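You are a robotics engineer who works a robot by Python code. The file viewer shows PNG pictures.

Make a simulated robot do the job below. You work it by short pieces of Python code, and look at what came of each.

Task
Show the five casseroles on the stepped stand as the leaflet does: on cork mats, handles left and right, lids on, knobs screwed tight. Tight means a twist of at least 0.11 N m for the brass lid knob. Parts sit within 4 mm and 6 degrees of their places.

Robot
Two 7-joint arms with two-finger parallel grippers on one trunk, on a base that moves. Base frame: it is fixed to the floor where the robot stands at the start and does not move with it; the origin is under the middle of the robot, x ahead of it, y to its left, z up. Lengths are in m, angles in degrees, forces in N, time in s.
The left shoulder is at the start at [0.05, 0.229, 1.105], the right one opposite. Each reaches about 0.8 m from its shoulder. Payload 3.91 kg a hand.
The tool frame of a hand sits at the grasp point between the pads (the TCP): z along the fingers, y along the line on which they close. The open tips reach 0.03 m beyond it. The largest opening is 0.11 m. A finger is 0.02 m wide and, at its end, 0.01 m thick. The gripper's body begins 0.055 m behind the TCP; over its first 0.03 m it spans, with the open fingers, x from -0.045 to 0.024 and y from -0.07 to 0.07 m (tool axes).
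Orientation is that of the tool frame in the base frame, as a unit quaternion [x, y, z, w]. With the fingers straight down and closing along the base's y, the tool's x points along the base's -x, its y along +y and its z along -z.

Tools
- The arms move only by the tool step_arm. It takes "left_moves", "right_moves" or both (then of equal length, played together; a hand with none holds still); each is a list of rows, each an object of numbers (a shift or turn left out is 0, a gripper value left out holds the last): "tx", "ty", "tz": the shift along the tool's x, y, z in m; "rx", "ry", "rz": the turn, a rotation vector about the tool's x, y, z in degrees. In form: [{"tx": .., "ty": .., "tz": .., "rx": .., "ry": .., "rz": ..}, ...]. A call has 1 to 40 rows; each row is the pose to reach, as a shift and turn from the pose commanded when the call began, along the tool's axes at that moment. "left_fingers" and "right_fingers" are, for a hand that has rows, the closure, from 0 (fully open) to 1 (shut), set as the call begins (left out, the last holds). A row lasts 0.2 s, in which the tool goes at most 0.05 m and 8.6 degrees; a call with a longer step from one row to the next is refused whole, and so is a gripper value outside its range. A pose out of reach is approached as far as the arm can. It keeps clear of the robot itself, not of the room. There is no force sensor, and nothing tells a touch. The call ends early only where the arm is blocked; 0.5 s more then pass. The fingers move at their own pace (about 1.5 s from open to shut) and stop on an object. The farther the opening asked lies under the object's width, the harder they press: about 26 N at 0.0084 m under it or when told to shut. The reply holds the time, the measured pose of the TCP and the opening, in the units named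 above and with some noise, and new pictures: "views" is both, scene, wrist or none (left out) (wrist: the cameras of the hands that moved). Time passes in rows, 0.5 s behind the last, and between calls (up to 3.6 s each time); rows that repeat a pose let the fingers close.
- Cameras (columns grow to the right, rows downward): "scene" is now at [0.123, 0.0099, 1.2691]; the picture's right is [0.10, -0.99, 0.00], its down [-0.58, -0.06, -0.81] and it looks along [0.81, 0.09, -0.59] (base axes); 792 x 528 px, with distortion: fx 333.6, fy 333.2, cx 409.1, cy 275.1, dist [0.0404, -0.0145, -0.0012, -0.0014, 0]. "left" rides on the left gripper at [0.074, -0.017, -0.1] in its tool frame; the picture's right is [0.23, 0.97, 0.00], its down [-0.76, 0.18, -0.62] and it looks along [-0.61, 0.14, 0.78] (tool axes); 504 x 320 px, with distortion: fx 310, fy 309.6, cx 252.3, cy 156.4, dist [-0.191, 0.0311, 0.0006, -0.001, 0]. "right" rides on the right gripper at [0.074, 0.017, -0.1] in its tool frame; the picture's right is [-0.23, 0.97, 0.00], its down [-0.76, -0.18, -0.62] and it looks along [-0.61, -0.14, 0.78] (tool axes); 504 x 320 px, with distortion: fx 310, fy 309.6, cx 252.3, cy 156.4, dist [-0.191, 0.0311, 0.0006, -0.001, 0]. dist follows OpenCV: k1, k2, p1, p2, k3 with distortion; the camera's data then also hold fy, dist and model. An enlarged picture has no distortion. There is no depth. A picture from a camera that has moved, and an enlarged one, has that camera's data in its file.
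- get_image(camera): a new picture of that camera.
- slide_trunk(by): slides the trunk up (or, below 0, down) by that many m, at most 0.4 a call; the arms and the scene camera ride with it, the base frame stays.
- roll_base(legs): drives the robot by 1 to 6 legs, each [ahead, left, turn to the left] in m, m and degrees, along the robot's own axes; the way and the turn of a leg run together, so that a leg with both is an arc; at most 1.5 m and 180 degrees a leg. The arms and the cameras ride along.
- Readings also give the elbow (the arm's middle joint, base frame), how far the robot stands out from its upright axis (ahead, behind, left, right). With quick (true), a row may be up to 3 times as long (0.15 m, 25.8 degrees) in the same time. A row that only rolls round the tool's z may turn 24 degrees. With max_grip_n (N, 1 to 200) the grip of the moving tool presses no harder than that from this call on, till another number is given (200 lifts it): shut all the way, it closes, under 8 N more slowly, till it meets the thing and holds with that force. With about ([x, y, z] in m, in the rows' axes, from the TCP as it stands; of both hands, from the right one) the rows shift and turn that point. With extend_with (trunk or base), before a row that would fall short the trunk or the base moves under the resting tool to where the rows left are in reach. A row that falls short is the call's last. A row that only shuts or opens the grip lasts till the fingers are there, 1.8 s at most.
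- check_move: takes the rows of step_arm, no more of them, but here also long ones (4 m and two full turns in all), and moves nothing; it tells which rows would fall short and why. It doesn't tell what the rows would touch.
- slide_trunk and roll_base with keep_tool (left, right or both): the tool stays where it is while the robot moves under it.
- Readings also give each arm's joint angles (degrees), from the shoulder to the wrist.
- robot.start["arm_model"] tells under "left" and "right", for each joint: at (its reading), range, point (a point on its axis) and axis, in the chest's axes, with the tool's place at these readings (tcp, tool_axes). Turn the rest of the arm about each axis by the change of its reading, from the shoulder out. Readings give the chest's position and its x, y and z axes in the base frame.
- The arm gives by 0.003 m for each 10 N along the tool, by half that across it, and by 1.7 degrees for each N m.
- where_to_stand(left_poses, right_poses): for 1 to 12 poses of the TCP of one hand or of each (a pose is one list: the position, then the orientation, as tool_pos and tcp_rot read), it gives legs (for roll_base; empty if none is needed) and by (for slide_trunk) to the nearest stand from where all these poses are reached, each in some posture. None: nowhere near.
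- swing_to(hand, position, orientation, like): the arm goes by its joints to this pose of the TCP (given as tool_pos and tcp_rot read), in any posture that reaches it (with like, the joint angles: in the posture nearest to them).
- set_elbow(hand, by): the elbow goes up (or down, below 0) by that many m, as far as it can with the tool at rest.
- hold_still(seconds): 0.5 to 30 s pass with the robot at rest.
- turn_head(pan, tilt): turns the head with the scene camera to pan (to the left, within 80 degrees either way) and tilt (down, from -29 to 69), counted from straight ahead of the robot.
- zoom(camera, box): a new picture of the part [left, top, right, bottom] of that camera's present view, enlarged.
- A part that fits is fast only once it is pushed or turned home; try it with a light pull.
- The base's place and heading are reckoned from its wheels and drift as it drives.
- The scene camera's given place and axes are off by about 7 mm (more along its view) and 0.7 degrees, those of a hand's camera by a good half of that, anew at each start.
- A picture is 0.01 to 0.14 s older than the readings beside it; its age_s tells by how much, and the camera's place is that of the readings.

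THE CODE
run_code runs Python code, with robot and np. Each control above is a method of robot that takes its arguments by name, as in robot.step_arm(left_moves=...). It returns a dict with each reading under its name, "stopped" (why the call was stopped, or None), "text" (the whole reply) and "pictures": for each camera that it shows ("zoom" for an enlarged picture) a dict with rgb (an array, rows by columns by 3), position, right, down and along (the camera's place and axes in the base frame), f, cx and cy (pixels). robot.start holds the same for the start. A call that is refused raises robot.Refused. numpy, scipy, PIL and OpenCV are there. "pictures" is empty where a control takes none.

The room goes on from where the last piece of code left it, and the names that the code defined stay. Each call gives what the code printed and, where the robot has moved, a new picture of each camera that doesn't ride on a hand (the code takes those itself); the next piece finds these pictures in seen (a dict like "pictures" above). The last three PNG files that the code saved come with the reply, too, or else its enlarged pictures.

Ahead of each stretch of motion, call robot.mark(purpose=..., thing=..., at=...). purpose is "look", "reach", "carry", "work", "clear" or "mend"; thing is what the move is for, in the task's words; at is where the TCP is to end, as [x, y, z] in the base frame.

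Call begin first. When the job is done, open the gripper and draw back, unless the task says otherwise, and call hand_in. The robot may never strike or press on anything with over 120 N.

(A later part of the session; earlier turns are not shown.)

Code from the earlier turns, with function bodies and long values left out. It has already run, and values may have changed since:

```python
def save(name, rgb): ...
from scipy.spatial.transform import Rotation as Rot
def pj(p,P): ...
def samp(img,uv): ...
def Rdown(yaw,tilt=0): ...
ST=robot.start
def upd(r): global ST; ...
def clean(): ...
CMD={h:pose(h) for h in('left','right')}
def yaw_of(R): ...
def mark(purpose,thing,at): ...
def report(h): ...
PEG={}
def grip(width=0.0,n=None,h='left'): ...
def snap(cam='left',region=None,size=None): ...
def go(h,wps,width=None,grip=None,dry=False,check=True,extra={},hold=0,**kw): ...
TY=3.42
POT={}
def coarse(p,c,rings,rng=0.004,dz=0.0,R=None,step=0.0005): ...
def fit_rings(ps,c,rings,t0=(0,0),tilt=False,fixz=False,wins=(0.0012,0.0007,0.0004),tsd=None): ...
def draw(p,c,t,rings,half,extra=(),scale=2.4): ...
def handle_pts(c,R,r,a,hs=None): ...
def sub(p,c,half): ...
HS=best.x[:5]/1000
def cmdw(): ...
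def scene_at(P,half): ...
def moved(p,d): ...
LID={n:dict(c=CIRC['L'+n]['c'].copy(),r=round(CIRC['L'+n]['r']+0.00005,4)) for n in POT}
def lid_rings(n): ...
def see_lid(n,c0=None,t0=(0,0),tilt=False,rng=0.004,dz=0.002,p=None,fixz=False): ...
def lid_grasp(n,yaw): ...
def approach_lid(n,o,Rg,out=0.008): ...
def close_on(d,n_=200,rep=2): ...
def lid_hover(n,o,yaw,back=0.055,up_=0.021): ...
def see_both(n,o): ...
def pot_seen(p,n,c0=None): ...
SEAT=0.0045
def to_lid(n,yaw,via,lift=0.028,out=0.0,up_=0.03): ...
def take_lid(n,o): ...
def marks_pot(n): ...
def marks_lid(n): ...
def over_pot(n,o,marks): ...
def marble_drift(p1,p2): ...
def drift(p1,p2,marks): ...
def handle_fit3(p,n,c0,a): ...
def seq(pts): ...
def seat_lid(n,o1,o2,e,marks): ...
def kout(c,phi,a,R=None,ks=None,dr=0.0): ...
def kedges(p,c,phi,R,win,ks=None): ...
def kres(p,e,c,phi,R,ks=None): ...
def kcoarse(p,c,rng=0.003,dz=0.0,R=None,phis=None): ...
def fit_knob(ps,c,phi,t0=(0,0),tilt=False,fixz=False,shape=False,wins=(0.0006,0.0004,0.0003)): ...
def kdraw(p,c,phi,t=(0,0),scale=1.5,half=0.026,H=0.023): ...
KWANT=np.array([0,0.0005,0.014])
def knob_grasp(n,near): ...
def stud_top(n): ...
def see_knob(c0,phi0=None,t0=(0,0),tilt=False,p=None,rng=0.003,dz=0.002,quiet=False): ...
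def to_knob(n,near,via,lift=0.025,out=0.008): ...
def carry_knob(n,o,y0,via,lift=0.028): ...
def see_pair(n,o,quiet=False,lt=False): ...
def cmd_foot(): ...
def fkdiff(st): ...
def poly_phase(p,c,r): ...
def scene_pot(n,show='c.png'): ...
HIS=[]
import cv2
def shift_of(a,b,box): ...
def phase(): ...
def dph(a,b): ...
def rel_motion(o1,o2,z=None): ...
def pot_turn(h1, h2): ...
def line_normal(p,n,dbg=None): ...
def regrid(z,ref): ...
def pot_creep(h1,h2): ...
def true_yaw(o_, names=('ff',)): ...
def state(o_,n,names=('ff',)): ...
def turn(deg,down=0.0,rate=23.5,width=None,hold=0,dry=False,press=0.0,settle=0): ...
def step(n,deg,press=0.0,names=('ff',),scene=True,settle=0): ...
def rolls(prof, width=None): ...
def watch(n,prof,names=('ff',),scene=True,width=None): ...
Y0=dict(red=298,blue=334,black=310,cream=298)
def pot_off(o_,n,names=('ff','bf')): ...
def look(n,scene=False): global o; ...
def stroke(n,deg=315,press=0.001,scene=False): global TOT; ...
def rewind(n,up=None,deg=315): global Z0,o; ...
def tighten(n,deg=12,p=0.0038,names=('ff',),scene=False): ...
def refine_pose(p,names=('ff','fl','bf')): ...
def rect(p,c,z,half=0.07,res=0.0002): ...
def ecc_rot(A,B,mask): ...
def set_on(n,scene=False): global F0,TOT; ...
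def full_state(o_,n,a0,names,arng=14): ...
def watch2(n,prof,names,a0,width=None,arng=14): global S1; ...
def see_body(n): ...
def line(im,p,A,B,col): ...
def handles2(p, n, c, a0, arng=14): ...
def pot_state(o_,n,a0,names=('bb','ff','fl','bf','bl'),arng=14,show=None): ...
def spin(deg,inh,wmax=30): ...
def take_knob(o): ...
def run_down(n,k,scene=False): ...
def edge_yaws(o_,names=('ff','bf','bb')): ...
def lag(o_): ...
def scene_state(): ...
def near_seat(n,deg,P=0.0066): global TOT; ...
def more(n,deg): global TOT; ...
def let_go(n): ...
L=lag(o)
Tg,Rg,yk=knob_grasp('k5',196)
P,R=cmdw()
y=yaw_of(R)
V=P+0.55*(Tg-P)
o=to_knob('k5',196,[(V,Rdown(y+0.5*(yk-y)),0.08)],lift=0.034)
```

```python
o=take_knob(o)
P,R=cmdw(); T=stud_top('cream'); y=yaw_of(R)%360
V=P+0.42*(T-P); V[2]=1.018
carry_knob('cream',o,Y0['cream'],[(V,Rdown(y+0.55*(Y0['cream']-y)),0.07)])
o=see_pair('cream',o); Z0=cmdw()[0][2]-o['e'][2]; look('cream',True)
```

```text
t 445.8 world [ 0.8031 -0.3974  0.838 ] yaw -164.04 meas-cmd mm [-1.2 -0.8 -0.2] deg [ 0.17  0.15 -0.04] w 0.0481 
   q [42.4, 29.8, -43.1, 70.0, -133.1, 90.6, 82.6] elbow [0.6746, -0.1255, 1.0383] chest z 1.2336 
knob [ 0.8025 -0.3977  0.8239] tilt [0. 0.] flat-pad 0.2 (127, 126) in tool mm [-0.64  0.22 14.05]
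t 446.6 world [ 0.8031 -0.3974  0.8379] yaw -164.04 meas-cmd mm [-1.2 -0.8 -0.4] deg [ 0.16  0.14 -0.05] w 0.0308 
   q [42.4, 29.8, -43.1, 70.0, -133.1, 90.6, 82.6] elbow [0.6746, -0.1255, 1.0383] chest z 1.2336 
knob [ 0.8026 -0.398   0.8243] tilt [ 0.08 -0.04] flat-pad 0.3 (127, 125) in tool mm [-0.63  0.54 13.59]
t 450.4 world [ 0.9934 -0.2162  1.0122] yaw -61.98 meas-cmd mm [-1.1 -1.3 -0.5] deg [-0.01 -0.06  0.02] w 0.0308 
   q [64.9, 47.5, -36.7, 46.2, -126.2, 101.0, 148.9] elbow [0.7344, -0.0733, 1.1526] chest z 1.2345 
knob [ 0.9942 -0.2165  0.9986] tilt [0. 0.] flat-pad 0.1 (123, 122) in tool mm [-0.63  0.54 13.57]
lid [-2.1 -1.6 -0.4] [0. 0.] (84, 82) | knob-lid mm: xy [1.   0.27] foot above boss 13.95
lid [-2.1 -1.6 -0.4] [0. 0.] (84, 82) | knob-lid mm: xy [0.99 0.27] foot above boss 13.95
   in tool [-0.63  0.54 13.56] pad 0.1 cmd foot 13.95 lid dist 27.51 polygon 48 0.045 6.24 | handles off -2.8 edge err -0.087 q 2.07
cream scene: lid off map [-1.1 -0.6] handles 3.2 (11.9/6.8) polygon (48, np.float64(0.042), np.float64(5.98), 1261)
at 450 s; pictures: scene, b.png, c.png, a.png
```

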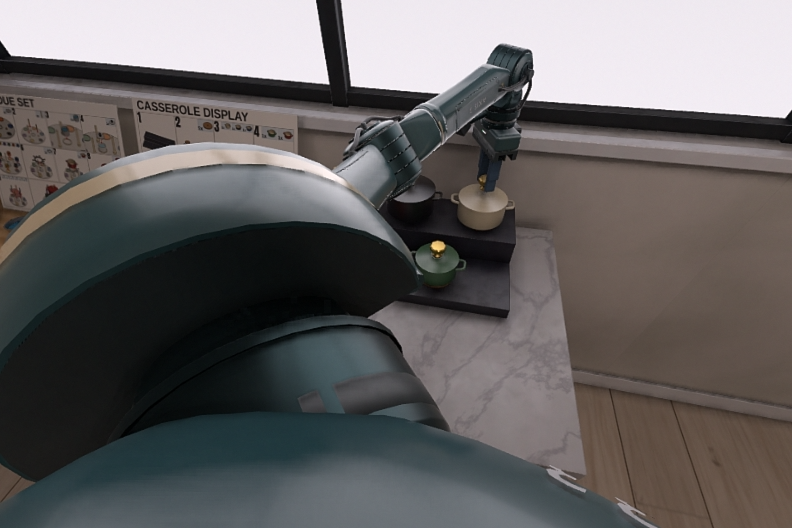

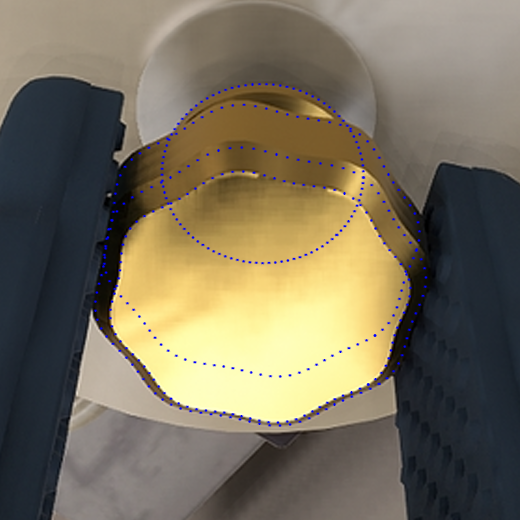

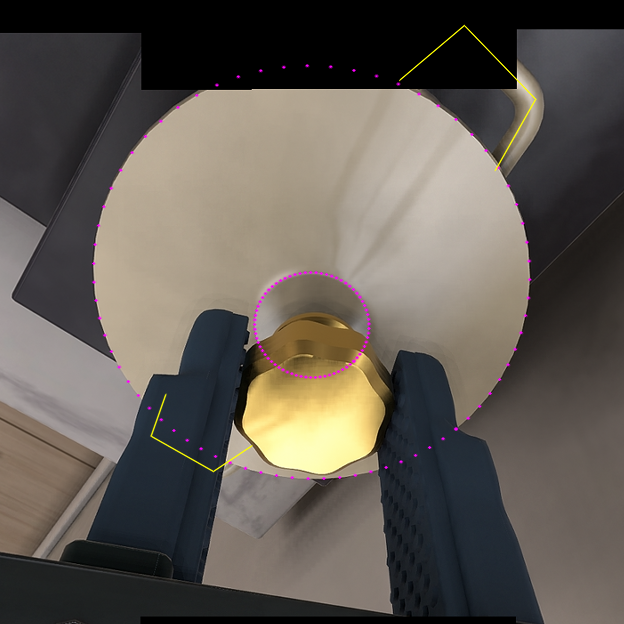

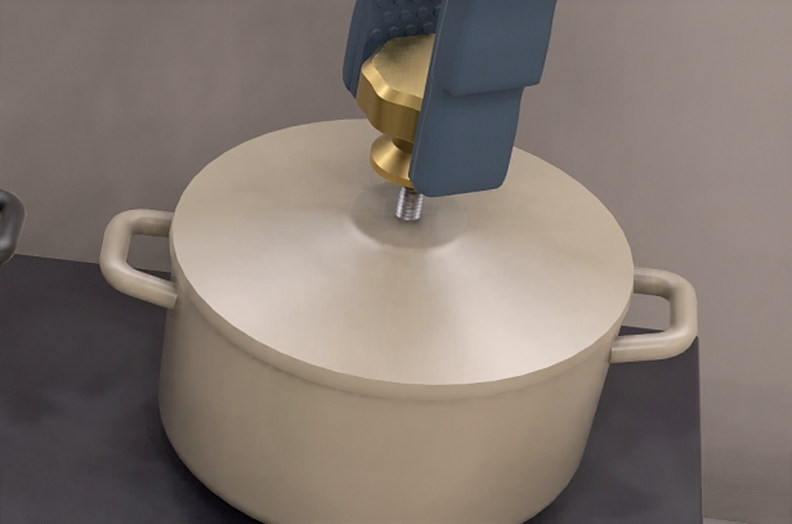

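```python
AX=np.array([0.0001,0.00055])
def turn(deg,down=0.0,rate=23.5,width=None,hold=0,press=0.0,ecc=(0,0),side=(0,0)):
    P,R=CMD['left']; n=max(1,int(np.ceil(abs(deg)/rate))); st=np.ones(n+(1 if n>2 else 0))
    if n>2: st[0]=st[-1]=0.5
    s=np.cumsum(st)/st.sum(); e=np.r_[ecc,0.0]; rows=[dict(tx=0.0)]*hold
    for i,a in enumerate(s):
        Q=Rot.from_euler('z',deg*a,degrees=True).as_matrix(); t=e-Q@e+a*np.r_[side,down]+[0,0,press*min(1,(i+1)/min(3,len(s)))]
        rows.append(dict(tx=float(t[0]),ty=float(t[1]),tz=float(t[2]),rz=float(deg*a)))
    txt=robot.check_move(left_moves=rows)['text']
    if 'every row' not in txt: raise RuntimeError(txt)
    a=dict(left_moves=rows)
    if width is not None: a['left_fingers']=float(1-width/0.11)
    r=upd(robot.step_arm(**a)); CMD['left']=(P+R@t,R@Q); report('left')
    if r['stopped'] or 'short' in r['text']: print(r['text']); raise RuntimeError('stopped')
    return r
set_on('cream',True); I0=len(HIS)-1
ECC=np.array([o['inh'][0]-AX[0],0]); mark('work','brass lid knob',cmdw()[0]-[0,0,0.0009])
try: turn(315,0.000875,ecc=ECC)
except robot.Refused as e: print('refused',e); ECC*=0; turn(315,0.000875)
TOT=315; look('cream',True); print('down %.2f'%((F0-o['e'][2])*1000))
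```

```text
t 451.3 world [ 0.9941 -0.2162  1.0023] yaw -62.05 meas-cmd mm [ 0.6 -1.   0.8] deg [-0.08 -0.15 -0.05] w 0.0308 
   q [63.8, 47.5, -36.7, 46.3, -126.0, 100.0, 149.0] elbow [0.7314, -0.0732, 1.1511] chest z 1.2345 
lid [-0.1 -1.  -1.3] [0. 0.] (89, 84) | knob-lid mm: xy [-0.34 -0.29] foot above boss 5.05
   in tool [-0.62  0.54 13.53] pad -0.0 cmd foot 2.80 lid dist 18.59 polygon 48 0.047 6.11 | handles off -4.2 edge err -0.126 q 1.92
cream scene: lid off map [-1.2 -0.6] handles 3.2 (11.8/6.8) polygon (48, np.float64(0.041), np.float64(6.05), 1245)
t 454.7 world [ 0.9935 -0.2167  1.0024] yaw -17.30 meas-cmd mm [ 0.4 -1.1  1.8] deg [-0.18 -0.15 -0.3 ] w 0.0308 
   q [72.6, 52.6, -61.7, 46.5, -107.4, 92.8, -162.5] elbow [0.7401, -0.0542, 1.1812] chest z 1.2342 
lid [-0.9 -1.2  0.5] [0. 0.] (88, 86) | knob-lid mm: xy [-0.15  0.05] foot above boss 3.35
   in tool [-0.58  0.53 13.48] pad 0.2 cmd foot 1.92 lid dist 16.83 polygon 48 0.045 5.17 | handles off -1.6 edge err None q 1.50
cream scene: lid off map [-1.6 -0.7] handles 3.0 (12.3/7.0) polygon (48, np.float64(0.045), np.float64(5.64), 1144)
down 1.70
at 455 s; pictures: scene, b.png, c.png, a.png
```

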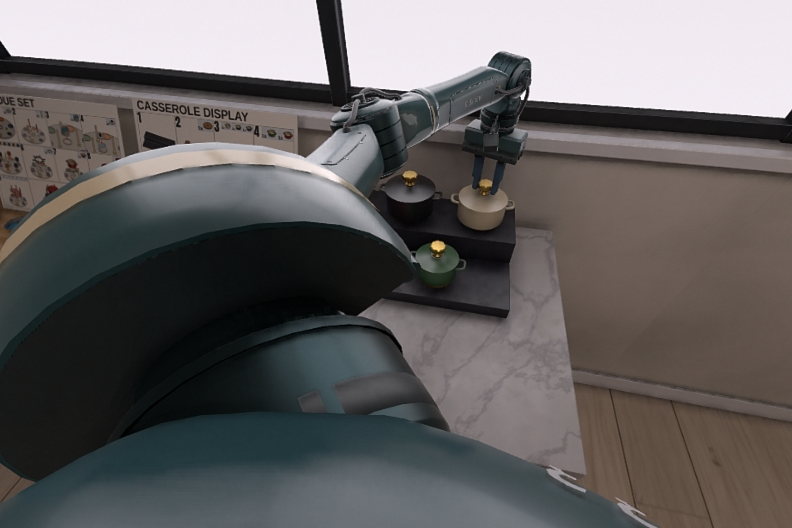

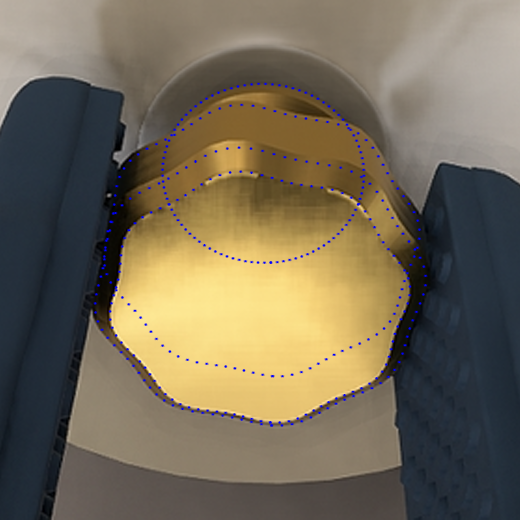

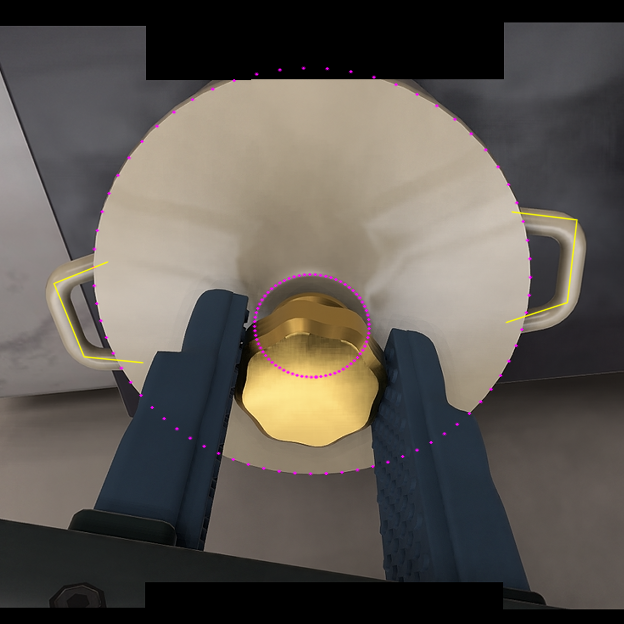

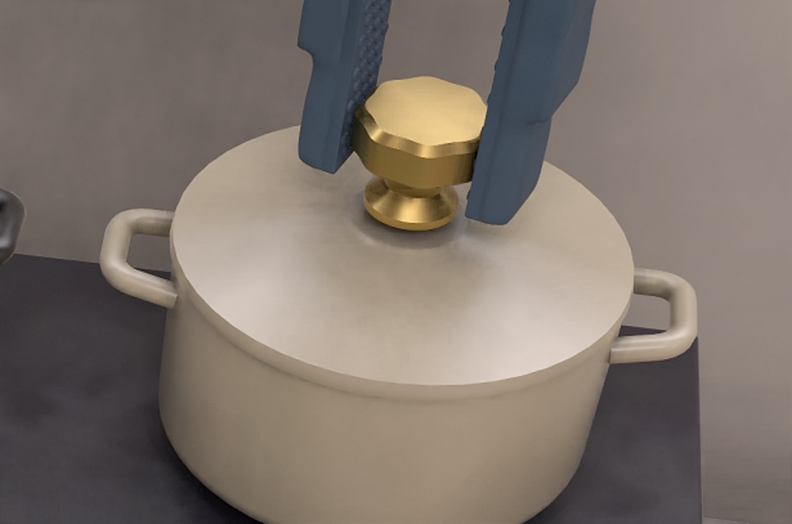

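```python
F0=0.00423
def rewind(n,up=None,deg=315):
    global o,Z0,ECC
    if up is None: up=float(np.clip((o['e'][2]-cmd_foot())*0.7+(0.0135-o['inh'][2]),0,0.0035))
    mark('work','brass lid knob',cmdw()[0]+[0,0,up])
    turn(-deg,press=-up,width=0.044,hold=2,side=ECC); ECC=np.zeros(2)
    o=see_knob(o['c'],o['phi'],rng=0.003,quiet=True); o=see_pair(n,o,quiet=True); print('   open: in tool',(o['inh']*1000).round(2),'pad %.1f'%o['rel'])
    assert np.abs(o['inh'][:2]-KWANT[:2]).max()<0.002 and abs(o['rel'])<6 and 0.010<o['inh'][2]<0.016
    grip(0.0); Z0=cmdw()[0][2]-o['e'][2]; assert 0.028<ST['left_gripper_width']<0.034
run_down('cream',3,True)
```

```text
t 459.0 world [ 0.9934 -0.2164  1.0012] yaw -61.89 meas-cmd mm [-0.5 -0.6 -0.5] deg [ 0.04 -0.    0.11] w 0.044 
   q [64.2, 47.7, -37.8, 46.3, -125.2, 99.8, 149.4] elbow [0.731, -0.0691, 1.153] chest z 1.2324 
lid [-0.9 -1.   0.2] [0. 0.] (89, 84) | knob-lid mm: xy [-0.06  0.05] foot above boss 3.36
   open: in tool [-0.25  1.02 12.59] pad 0.0
t 460.5 world [ 0.9929 -0.2168  1.0006] yaw -61.92 meas-cmd mm [-0.9 -0.9 -1.1] deg [ 0.16 -0.13  0.08] w 0.0311 
   q [64.1, 47.8, -37.8, 46.7, -125.1, 99.8, 149.7] elbow [0.7342, -0.0682, 1.1519] chest z 1.2324 
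t 463.8 world [ 0.9926 -0.2169  1.001 ] yaw -17.05 meas-cmd mm [-1.3 -1.1  1.7] deg [-0.24 -0.06 -0.05] w 0.0311 
   q [73.5, 52.8, -64.0, 46.5, -105.8, 92.2, -162.1] elbow [0.7376, -0.0531, 1.1845] chest z 1.2324 
lid [-2.2 -1.3  0.9] [0. 0.] (88, 86) | knob-lid mm: xy [-0.19  0.08] foot above boss 2.52
   in tool [-0.15  0.51 12.59] pad -0.1 cmd foot 1.08 lid dist 15.12 polygon 48 0.048 4.50 | handles off -2.2 edge err None q 1.46
cream scene: lid off map [-2.1 -1.1] handles 2.4 (12.3/7.1) polygon (48, np.float64(0.045), np.float64(5.09), 1150)
== total 630 down 1.71 of 1.75 mm
t 467.8 world [ 0.9927 -0.218   1.0009] yaw -61.66 meas-cmd mm [-1.1 -2.2 -0.4] deg [-0.11 -0.07  0.34] w 0.044 
   q [63.5, 47.5, -36.9, 46.6, -125.6, 99.6, 149.7] elbow [0.7332, -0.0671, 1.153] chest z 1.2346 
lid [-1.6 -1.8  0.4] [0. 0.] (88, 86) | knob-lid mm: xy [-0.13 -0.04] foot above boss 2.43
   open: in tool [ 0.45  1.2  13.  ] pad -0.3
t 468.6 world [ 0.9931 -0.2177  1.0009] yaw -61.71 meas-cmd mm [-0.7 -1.9 -0.3] deg [-0.15 -0.05  0.29] w 0.031 
   q [63.5, 47.5, -36.9, 46.4, -125.6, 99.6, 149.6] elbow [0.7332, -0.0671, 1.153] chest z 1.2346 
t 472.0 world [ 0.9946 -0.2166  0.9999] yaw -17.06 meas-cmd mm [ 0.8 -0.7  0.9] deg [ 0.01 -0.07 -0.06] w 0.031 
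   q [73.1, 52.5, -62.7, 46.3, -106.9, 92.6, -162.2] elbow [0.7387, -0.0552, 1.1803] chest z 1.2323 
lid [-0.7 -0.6  0.2] [0. 0.] (90, 86) | knob-lid mm: xy [-0.11 -0.18] foot above boss 1.60
   in tool [ 0.34  0.53 13.08] pad -0.7 cmd foot 0.16 lid dist 14.68 polygon 48 0.046 3.53 | handles off -3.2 edge err None q 1.48
cream scene: lid off map [-2.3 -1.2] handles 2.0 (12.3/7.1) polygon (48, np.float64(0.046), np.float64(4.7), 1155)
== total 945 down 2.63 of 2.62 mm
t 476.0 world [ 0.994  -0.2164  1.0003] yaw -61.60 meas-cmd mm [ 0.1 -0.6 -0.1] deg [-0.21 -0.09  0.4 ] w 0.0441 
   q [63.7, 47.8, -37.7, 46.6, -124.9, 99.5, 149.9] elbow [0.7325, -0.0687, 1.1511] chest z 1.2332 
lid [-0.6 -0.7  0.6] [0. 0.] (89, 83) | knob-lid mm: xy [-0.08  0.09] foot above boss 1.61
   open: in tool [ 0.31  0.85 13.  ] pad -0.7
t 476.8 world [ 0.9917 -0.2174  1.0002] yaw -61.90 meas-cmd mm [-2.2 -1.6 -0.3] deg [-0.25 -0.02  0.1 ] w 0.0311 
   q [63.8, 47.7, -37.8, 46.5, -124.9, 99.4, 149.5] elbow [0.7325, -0.0687, 1.1511] chest z 1.2332 
t 480.2 world [ 0.9931 -0.2173  0.9992] yaw -16.99 meas-cmd mm [-0.7 -1.5  1.1] deg [-0.21 -0.07  0.01] w 0.0311 
   q [72.1, 52.3, -61.1, 46.3, -107.7, 92.7, -162.3] elbow [0.7409, -0.0574, 1.1799] chest z 1.2333 
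lid [-2.2 -1.6  0.8] [0. 0.] (87, 87) | knob-lid mm: xy [-0.16 -0.  ] foot above boss 0.73
   in tool [ 0.31  0.51 12.68] pad -0.9 cmd foot -0.67 lid dist 13.41 polygon 48 0.046 4.17 | handles off -2.6 edge err None q 1.47
cream scene: lid off map [-2.4 -1.1] handles 1.8 (12.5/7.0) polygon (48, np.float64(0.042), np.float64(4.55), 1150)
== total 1260 down 3.50 of 3.50 mm
at 480 s; pictures: scene, b.png, c.png, a.png
```

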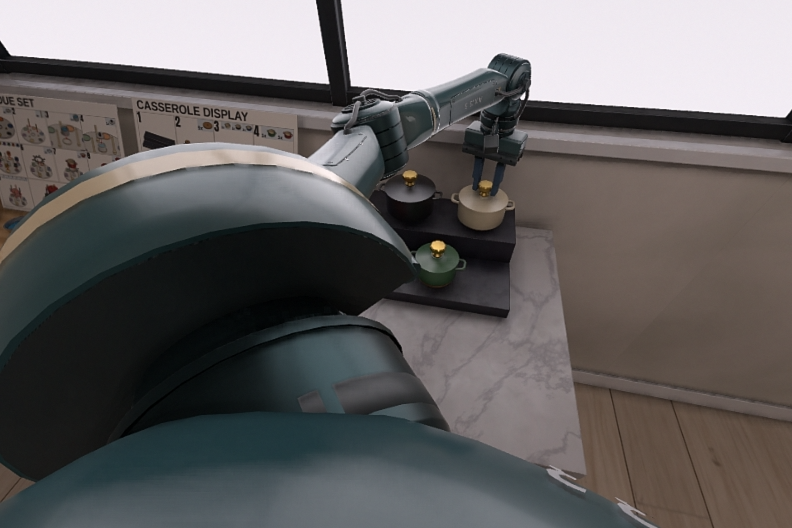

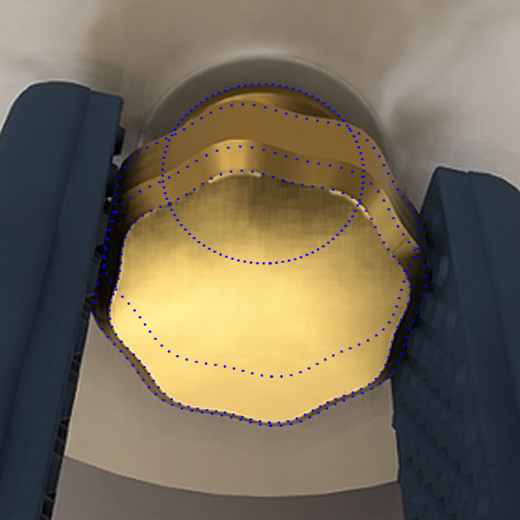

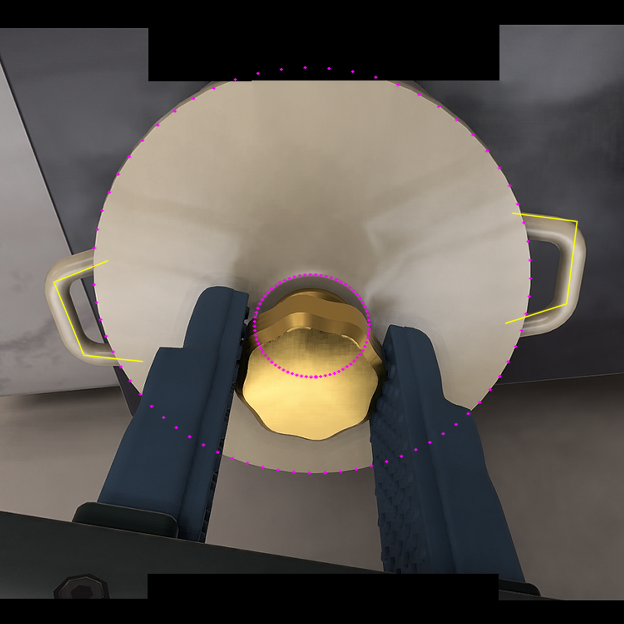

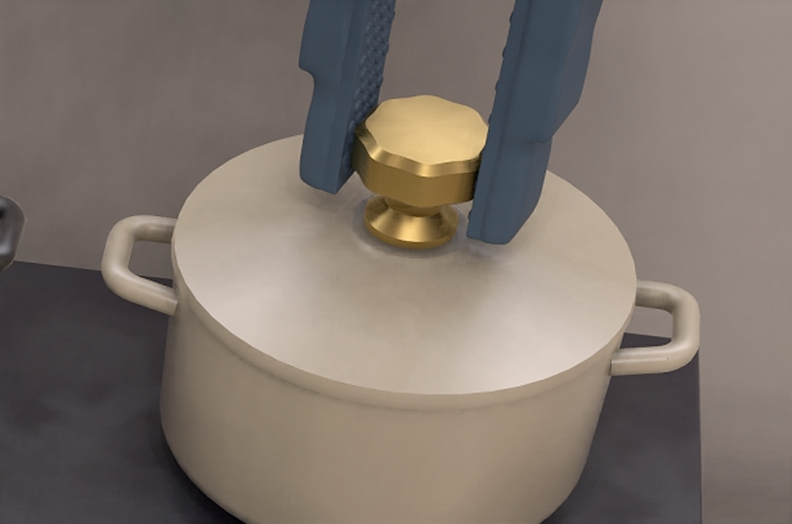

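```python
rewind('cream',deg=225)
near_seat('cream',146)
s0=scene_state()
if s0[0]>-2.5: more('cream',20)
```

```text
t 483.5 world [ 0.9928 -0.2162  0.9994] yaw -152.05 meas-cmd mm [-1.1 -0.4 -0.5] deg [-0.17 -0.04 -0.05] w 0.044 
   q [66.3, 49.7, -46.2, 46.4, -118.4, 96.8, 60.8] elbow [0.7366, -0.065, 1.1649] chest z 1.2362 
lid [-2.5 -1.4  0.2] [0. 0.] (86, 84) | knob-lid mm: xy [-0.05  0.  ] foot above boss 0.67
   open: in tool [-0.24  0.28 13.54] pad -0.7
t 484.3 world [ 0.9927 -0.2161  0.9992] yaw -152.02 meas-cmd mm [-1.2 -0.3 -0.7] deg [-0.15 -0.02 -0.02] w 0.0312 
   q [66.3, 49.7, -46.2, 46.3, -118.3, 96.8, 60.8] elbow [0.7366, -0.065, 1.1649] chest z 1.2362 
t 486.4 world [ 0.9923 -0.216   0.9992] yaw 61.87 meas-cmd mm [-1.6 -0.2  6.3] deg [ 0.23 -0.09 -0.13] w 0.0312 
   q [70.9, 51.7, -58.6, 46.1, -109.8, 93.2, -83.7] elbow [0.7349, -0.0573, 1.1762] chest z 1.2353 
lid [-3.3 -0.3  0.8] [0. 0.] (87, 86) | knob-lid mm: xy [-0.13 -0.1 ] foot above boss 0.24
   in tool [-0.12  0.55 13.11] pad -0.7 cmd foot -6.34 lid dist 13.35 polygon 48 0.047 4.26 | handles off -9.6 edge err -0.21 q 1.97
cream scene: lid off map [-2.8 -1.3] handles 1.6 (12.0/7.2) polygon (48, np.float64(0.043), np.float64(4.37), 1184)
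== total 1406 lag {'ff': np.float64(0.08), 'bf': np.float64(0.03), 'bb': np.float64(-0.02)} pot, lid [-1.8   4.37]
t 487.5 world [ 0.9925 -0.2169  0.9978] yaw 42.07 meas-cmd mm [-1.4 -1.1  4.8] deg [-0.12  0.01  0.07] w 0.0312 
   q [71.4, 51.9, -59.8, 46.0, -108.7, 92.8, -103.6] elbow [0.7362, -0.0561, 1.1779] chest z 1.2352 
lid [-3.  -1.2 -0.6] [0. 0.] (90, 86) | knob-lid mm: xy [-0.03  0.12] foot above boss 0.15
   in tool [-0.19  0.56 13.22] pad -0.6 cmd foot -6.34 lid dist 13.37 polygon 48 0.045 4.00 | handles off 5.4 edge err -0.144 q 1.59
cream scene: lid off map [-2.9 -1.3] handles 1.4 (12.4/7.3) polygon (48, np.float64(0.05), np.float64(4.1), 1178)
== total 1426 lag {'bf': np.float64(0.22), 'bb': np.float64(0.24)} pot, lid [-2.   4.1]
at 488 s; pictures: scene, b.png, c.png, a.png
```

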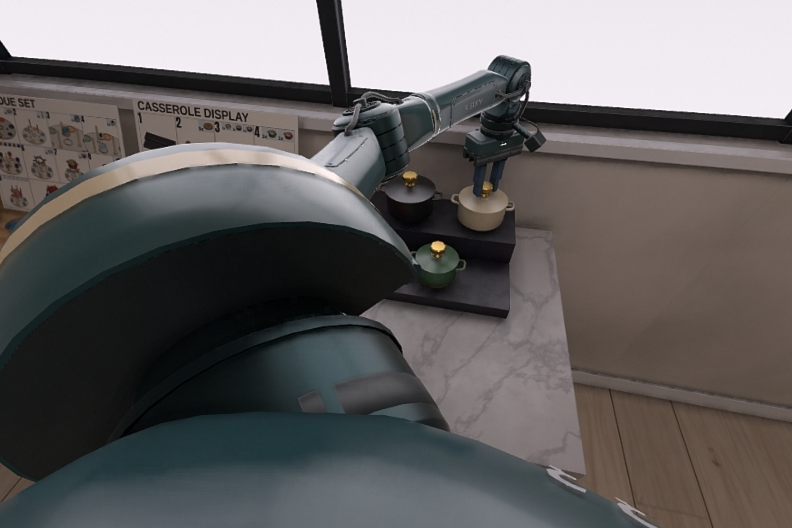

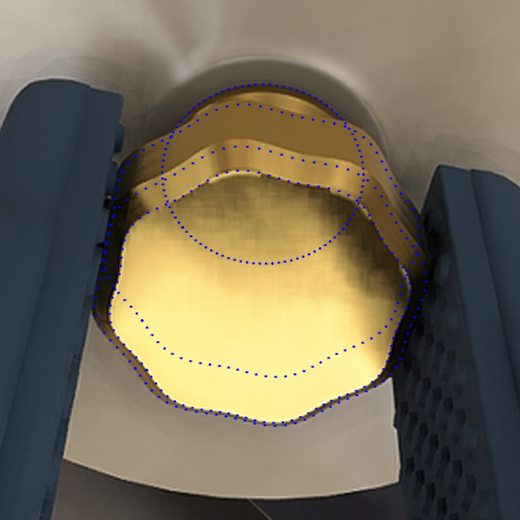

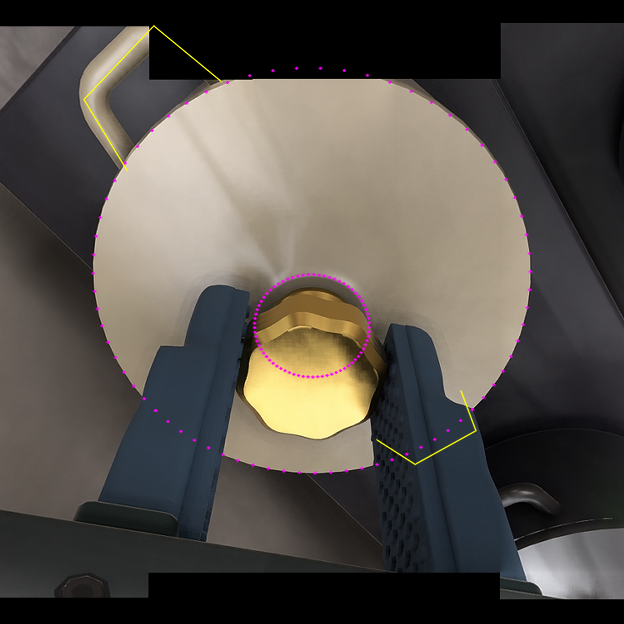

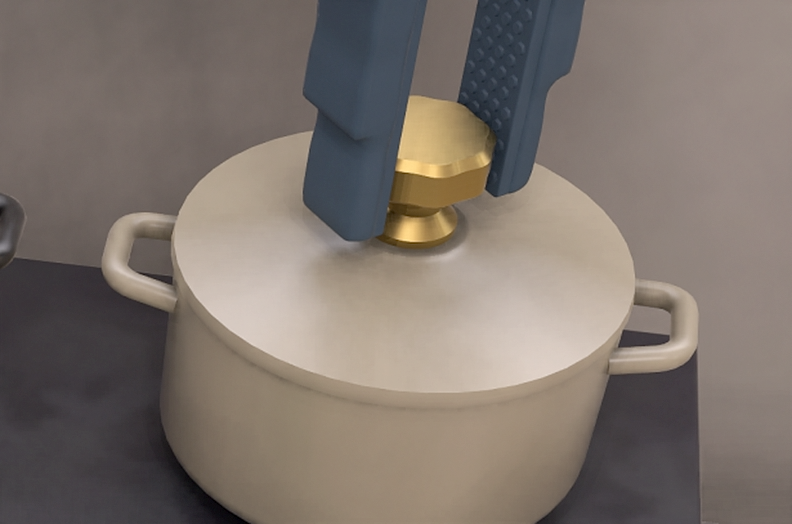

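```python
more('cream',9)
```

```text
t 488.4 world [ 0.9922 -0.2165  0.9994] yaw 33.23 meas-cmd mm [-1.6 -0.6  6.4] deg [-0.08 -0.06  0.23] w 0.0312 
   q [71.6, 52.0, -60.4, 46.0, -108.3, 92.6, -112.3] elbow [0.7371, -0.0551, 1.1829] chest z 1.2352 
lid [-3.2 -0.7  1. ] [0. 0.] (90, 86) | knob-lid mm: xy [0.01 0.04] foot above boss 0.17
   in tool [-0.16  0.55 13.15] pad -0.7 cmd foot -6.34 lid dist 13.32 polygon 48 0.044 3.44 | handles off -1.8 edge err -0.031 q 1.62
cream scene: lid off map [-2.7 -1.4] handles 0.8 (12.6/7.3) polygon (48, np.float64(0.045), np.float64(3.51), 1161)
== total 1435 lag {'bf': np.float64(0.26)} pot, lid [-2.6   3.51]
at 488 s; pictures: scene, b.png, c.png, a.png
```

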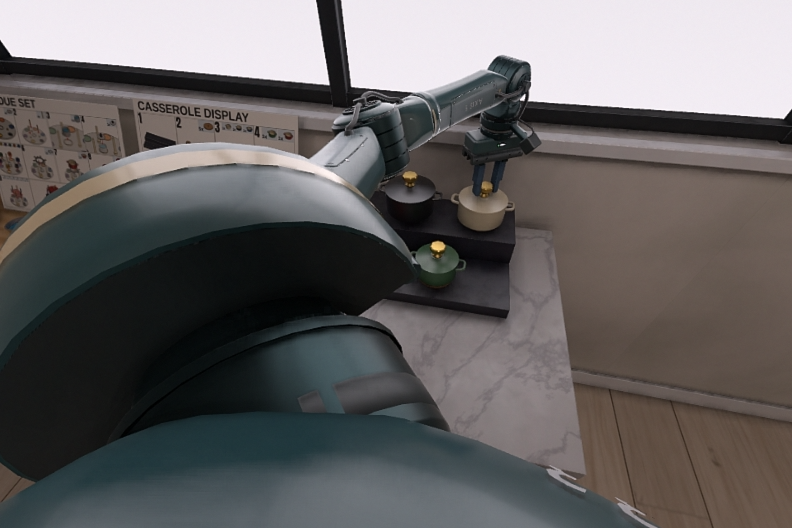

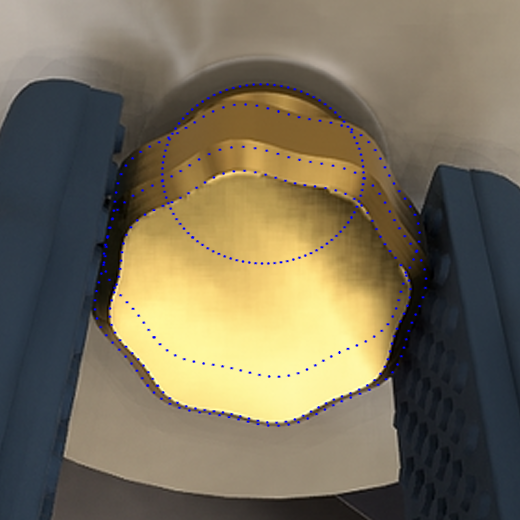

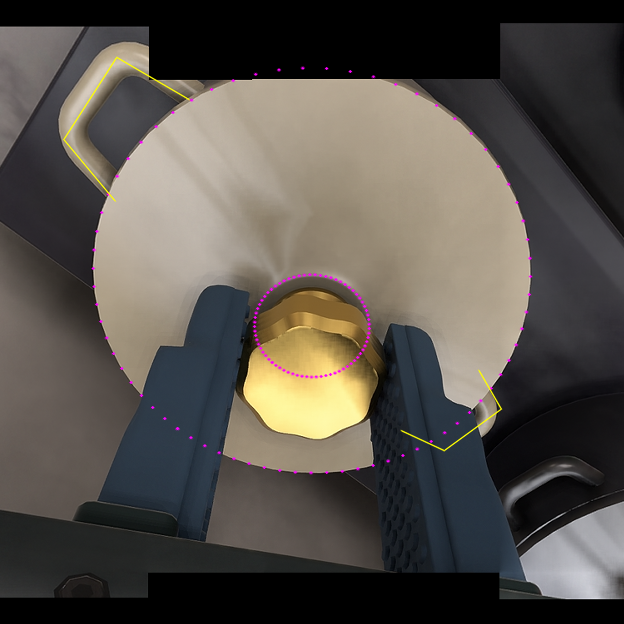

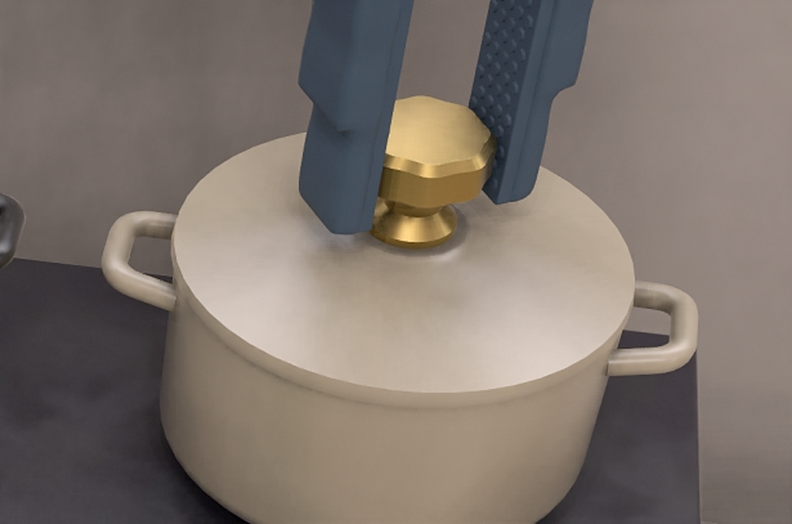

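```python
rolls([(1.6,0),(2.5,0),(2.5,0)]); TOT+=2.5; look('cream',True); print('lag',lag(o),'pot, lid',np.round(scene_state(),2))
let_go('cream')
```

```text
t 489.1 world [ 0.9924 -0.217   0.9992] yaw 30.56 meas-cmd mm [-1.5 -1.1  6.3] deg [-0.19 -0.11  0.06] w 0.0312 
   q [71.7, 52.0, -60.6, 45.9, -108.2, 92.5, -115.1] elbow [0.7367, -0.0562, 1.1774] chest z 1.2352 
lid [-3.1 -1.4  0.9] [0. 0.] (89, 85) | knob-lid mm: xy [0.04 0.15] foot above boss 0.15
   in tool [-0.19  0.55 13.19] pad -0.6 cmd foot -6.34 lid dist 13.34 polygon 48 0.047 2.71 | handles off -2.6 edge err -0.196 q 1.61
cream scene: lid off map [-2.7 -1.4] handles 0.2 (12.6/7.2) polygon (48, np.float64(0.042), np.float64(3.07), 1174)
lag {'bf': np.float64(0.26)} pot, lid [-3.2   3.07]
t 490.0 world [ 0.9941 -0.2156  0.9991] yaw 30.48 meas-cmd mm [ 0.3  0.3 -0.4] deg [-0.09 -0.15 -0.02] w 0.0481 
   q [71.7, 52.2, -60.6, 46.3, -108.2, 92.7, -115.0] elbow [0.7371, -0.0564, 1.1822] chest z 1.2343 
lid [-2.2 -0.7  0.4] [0. 0.] (88, 84) | knob-lid mm: xy [-0.04 -0.01] foot above boss 0.20
   in tool [ 1.12  0.31 13.42] pad -0.5 cmd foot 0.15 lid dist 13.62 polygon 48 0.044 2.76 | handles off -2.6 edge err 0.079 q 1.86
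cream scene: lid off map [-2.8 -1.4] handles 0.0 (12.7/7.0) polygon (48, np.float64(0.043), np.float64(2.87), 1083)
spring-back {'bf': 0.36} q7 -0.1 pot, lid [-3.4   2.87]
at 490 s; pictures: scene, b.png, c.png, a.png
```

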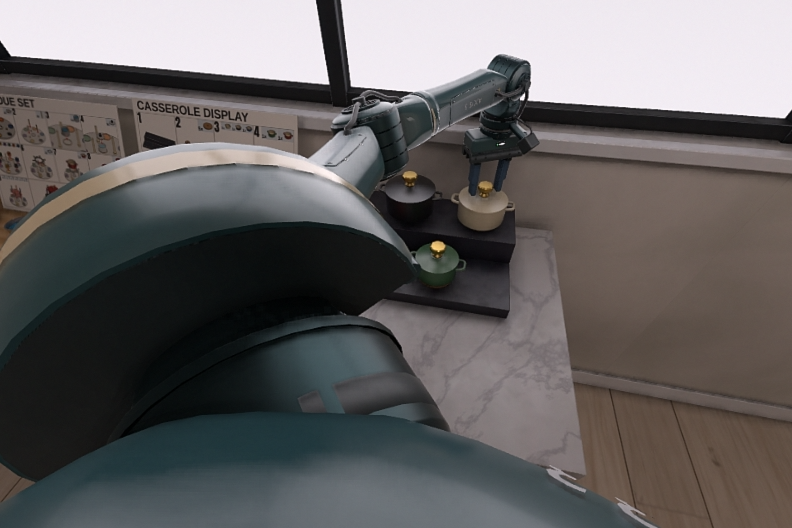

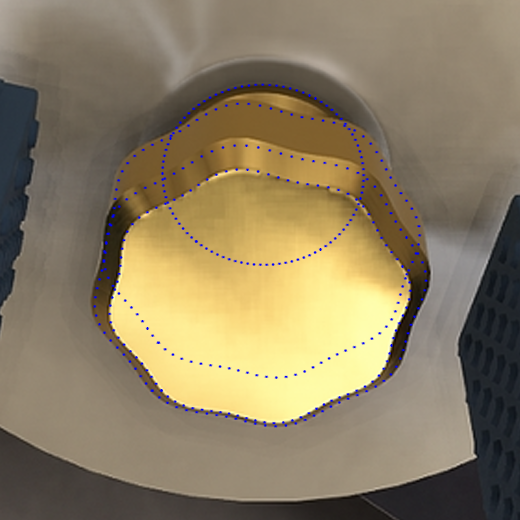

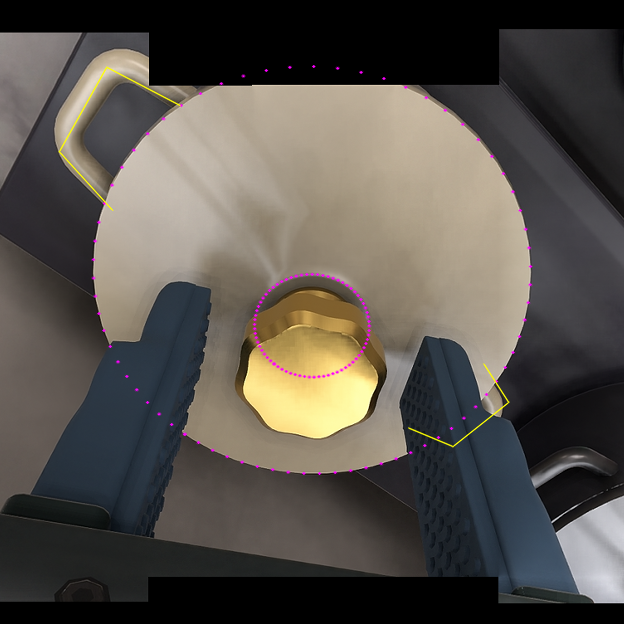

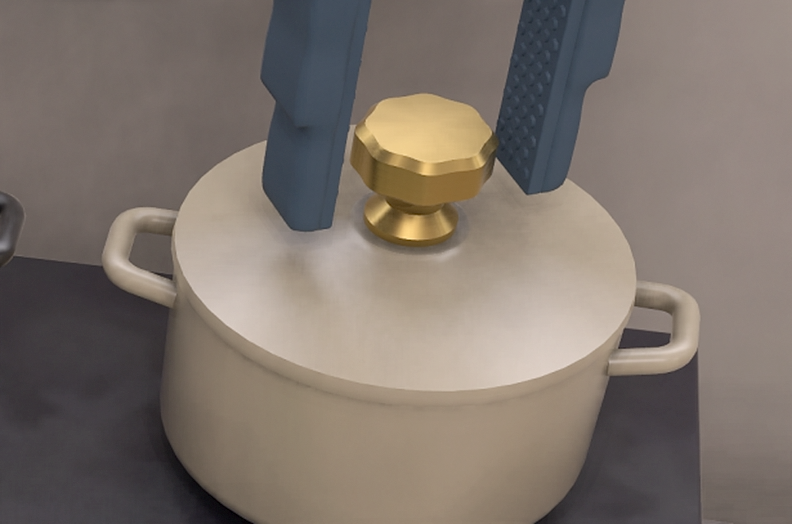

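```python
P,R=cmdw(); E=np.array([0.775,-0.07,1.14])
wps=[(P+[0,0,0.06],R,0.03),(E,Rdown(-8))]
go('left',wps,dry=True)
mark('clear','brass lid knob',E)
go('left',wps,width=0.11)
PF=snap(size=(126,80)); clean(); save('a.png',PF['rgb']); print(PF['rgb'].shape)
```

```text
11 rows every row is in reach
t 492.8 world [ 0.7743 -0.072   1.1394] yaw -7.79 meas-cmd mm [-0.7 -2.  -0.6] deg [-0.24  0.07  0.21] w 0.1098 
   q [69.2, 105.8, -55.2, 116.3, -78.2, 100.4, -130.7] elbow [0.5965, 0.1695, 1.2698] chest z 1.2344 
(960, 2182, 3)
at 493 s; pictures: scene
```

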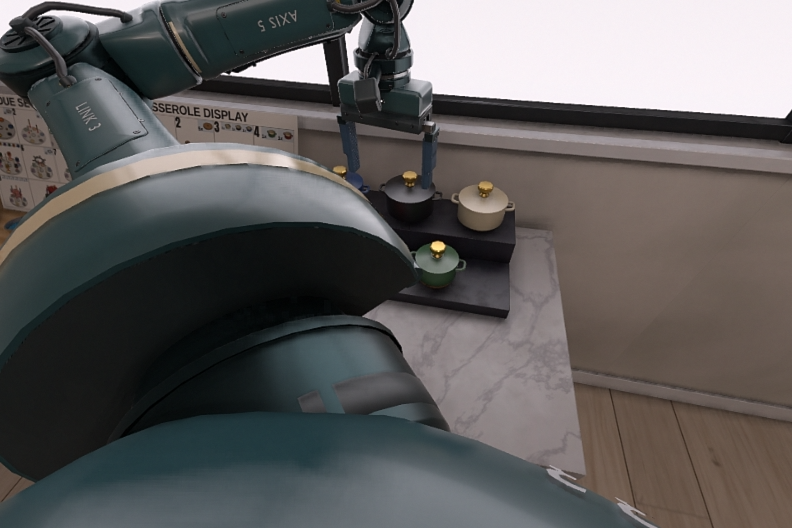

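View /workdir/runs/start0/a.png

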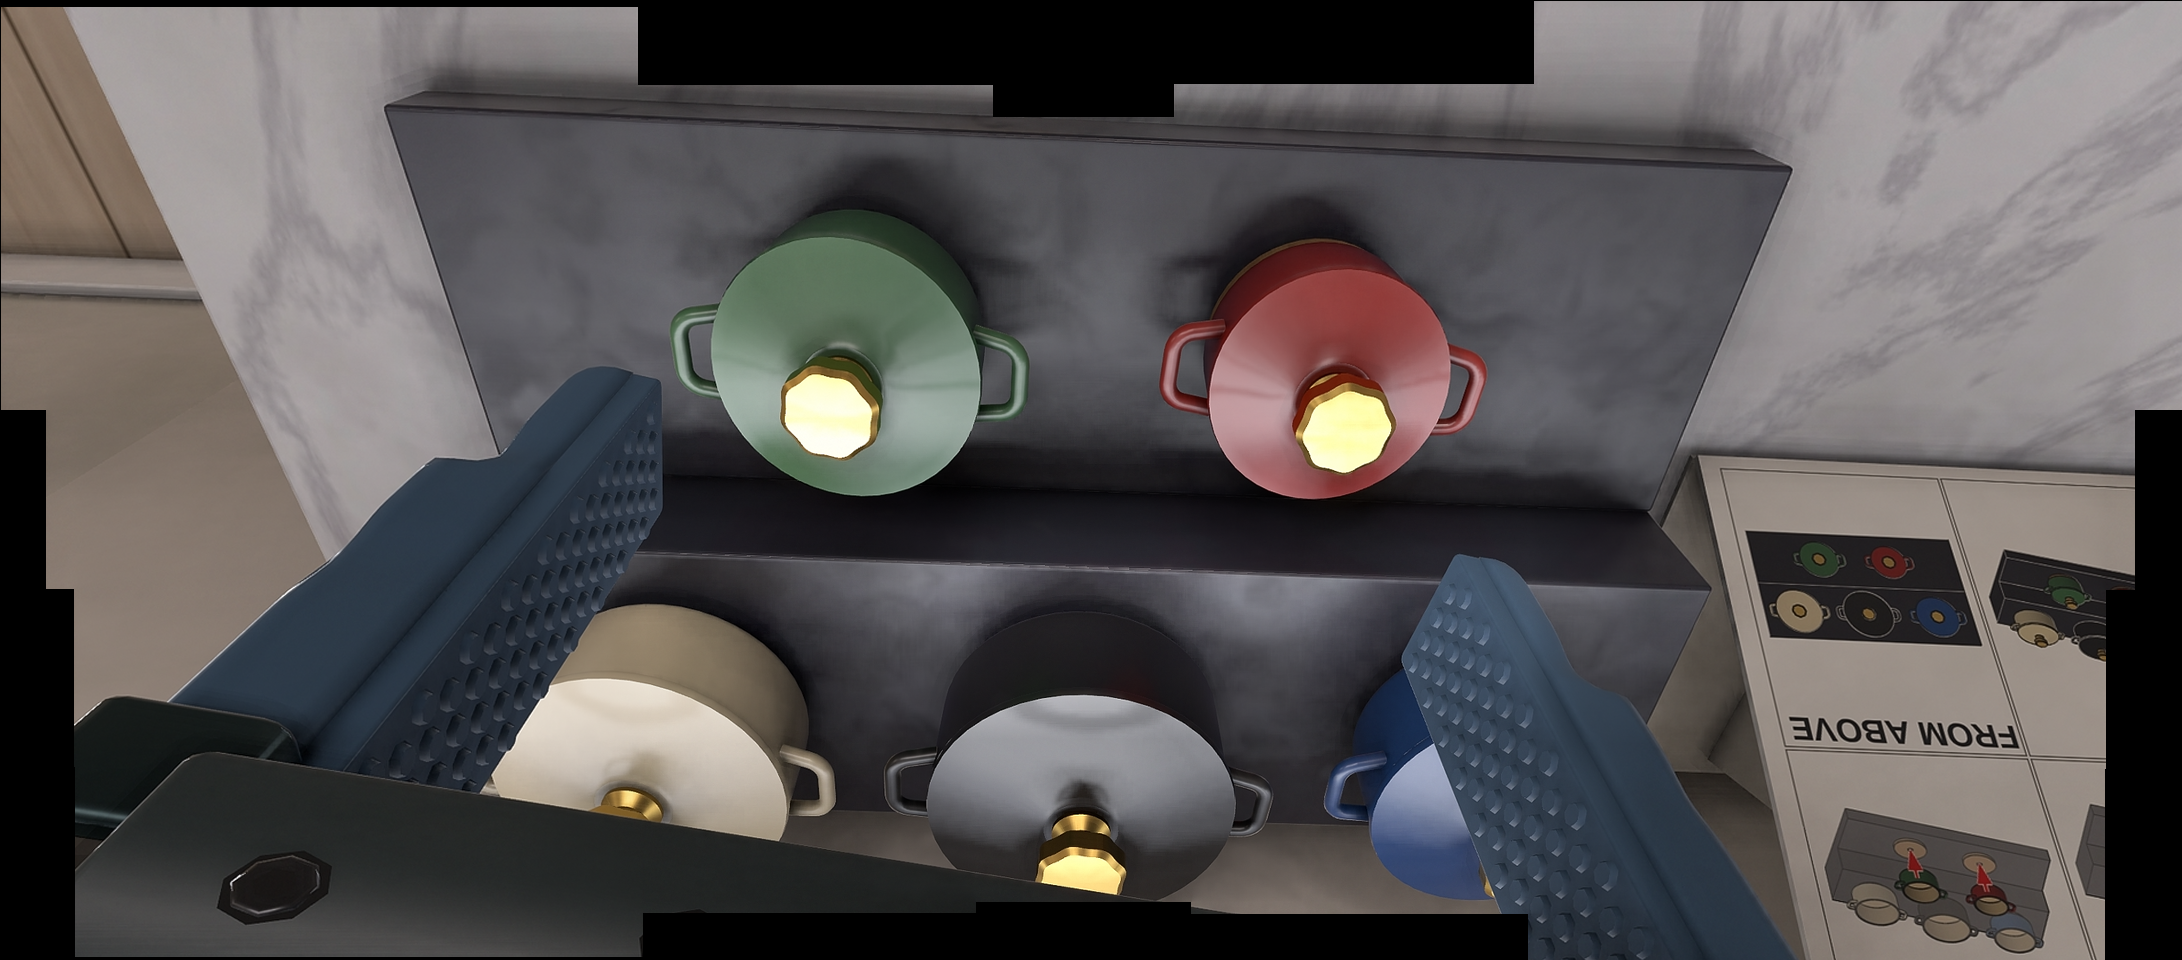

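```python
q=refine_pose(PF,('ff','fl','fr','bf','bl','bb'))
from scipy.optimize import minimize
def pot_fit(p,n,c0,a0):
    qq,g=sub(p,c0,0.11)
    def sc(x):
        A_,B_=[],[]
        for L in handle_pts(c0+[x[0]/1000,x[1]/1000,x[3]/1000],np.eye(3),POT[n]['r'],x[2],HS):
            for i,(t0,t1) in enumerate(((0.3,0.85),(0.15,0.85),(0.15,0.7))):
                A,B=L[i],L[i+1]; X=A+np.linspace(t0,t1,10)[:,None]*(B-A); nn=np.cross(B-A,X-p['position']); nn/=np.linalg.norm(nn,axis=1,keepdims=True)
                A_.append(X+nn*HS[4]); B_.append(X-nn*HS[4])
        ga,gb=[np.minimum(samp(g,pj(qq,np.vstack(Z))[None])[0],15) for Z in(A_,B_)]; return -np.sqrt(ga*gb+1e-6).mean()
    G=[(sc([dx,dy,a,0]),dx,dy,a) for dx in np.arange(-2,2.1,0.5) for dy in np.arange(-2,2.1,1) for a in a0+np.arange(-5,5.1,0.5)]
    _,dx,dy,a=min(G); r=minimize(lambda x:sc([*x,0]),[dx,dy,a],method='Nelder-Mead',options=dict(initial_simplex=np.array([dx,dy,a])+np.r_[np.zeros((1,3)),np.eye(3)*0.4]))
    return r.x,-r.fun
ims=[]
for n in('red','green','black','cream','blue'):
    rg=[(LID[n]['r'],0)]; pg=PEG[POT[n]['peg']]
    c,t,k=fit_rings([q],coarse(q,LID[n]['c'],rg,0.005),rg,fixz=True)
    c2,t2,k2=fit_rings([q],c,rg,tilt=False)
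    x,s=pot_fit(q,n,c-[0,0,SEAT],TY-2)
    print(n,'lid-peg mm',((c-pg)[:2]*1000).round(1),k,'free z',((c2-LID[n]['c'])*1000).round(1),'| pot-peg',((c-pg)[:2]*1000+x[:2]).round(1),'handles off %.1f'%(x[2]-TY),'score %.1f'%s)
    ims.append(cv2.resize(draw(q,c,(0,0),rg,LID[n]['r']+0.03,handle_pts(c-[0,0,SEAT]+[x[0]/1000,x[1]/1000,0],np.eye(3),POT[n]['r'],x[2])).astype(np.uint8),(520,520)))
clean(); save('a.png',np.hstack(ims[:3])); save('b.png',np.hstack(ims[3:]))
for n in('green','cream'): scene_pot(n,None)
z=scene_at(np.array([0.93,-0.12,0.9]),0.13); save('c.png',np.clip((z['rgb']/255.)**0.7*255,0,255))
```

```text
lines {'ff': (455, 0.04), 'fl': (112, 0.03), 'fr': (115, 0.02), 'bf': (184, 0.39), 'bl': (45, 0.07)} corr [-0.41 -0.17 -0.14 -0.6   5.12 -2.85]
red lid-peg mm [-1.   0.5] (120, 52) free z [ 0.3  0.9 -3.4] | pot-peg [-0.9 -0.4] handles off -3.7 score 10.5
green lid-peg mm [-1.   1.5] (119, 70) free z [-0.5  1.  -1.6] | pot-peg [-1.2  1.6] handles off -2.4 score 9.8
black lid-peg mm [-2.3  4.1] (74, 53) free z [ 1.3  3.6 -3.3] | pot-peg [-2.2  2.2] handles off -2.5 score 6.4
cream lid-peg mm [-2.7  2.3] (61, 48) free z [-2.7  1.3 -0.4] | pot-peg [-0.7  1.4] handles off -1.8 score 9.4
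blue lid-peg mm [-2.9  1.5] (59, 39) free z [ 1.5  3.5 -4.3] | pot-peg [-6.   1.3] handles off 2.5 score 5.3
green scene: lid off map [-1.6 -0.8] handles 0.4 (8.7/6.0) polygon (48, np.float64(0.041), np.float64(4.21), 1230)
cream scene: lid off map [-2.7 -1.4] handles 0.0 (13.1/7.6) polygon (48, np.float64(0.048), np.float64(2.84), 1274)
at 493 s; pictures: a.png, b.png, c.png
```

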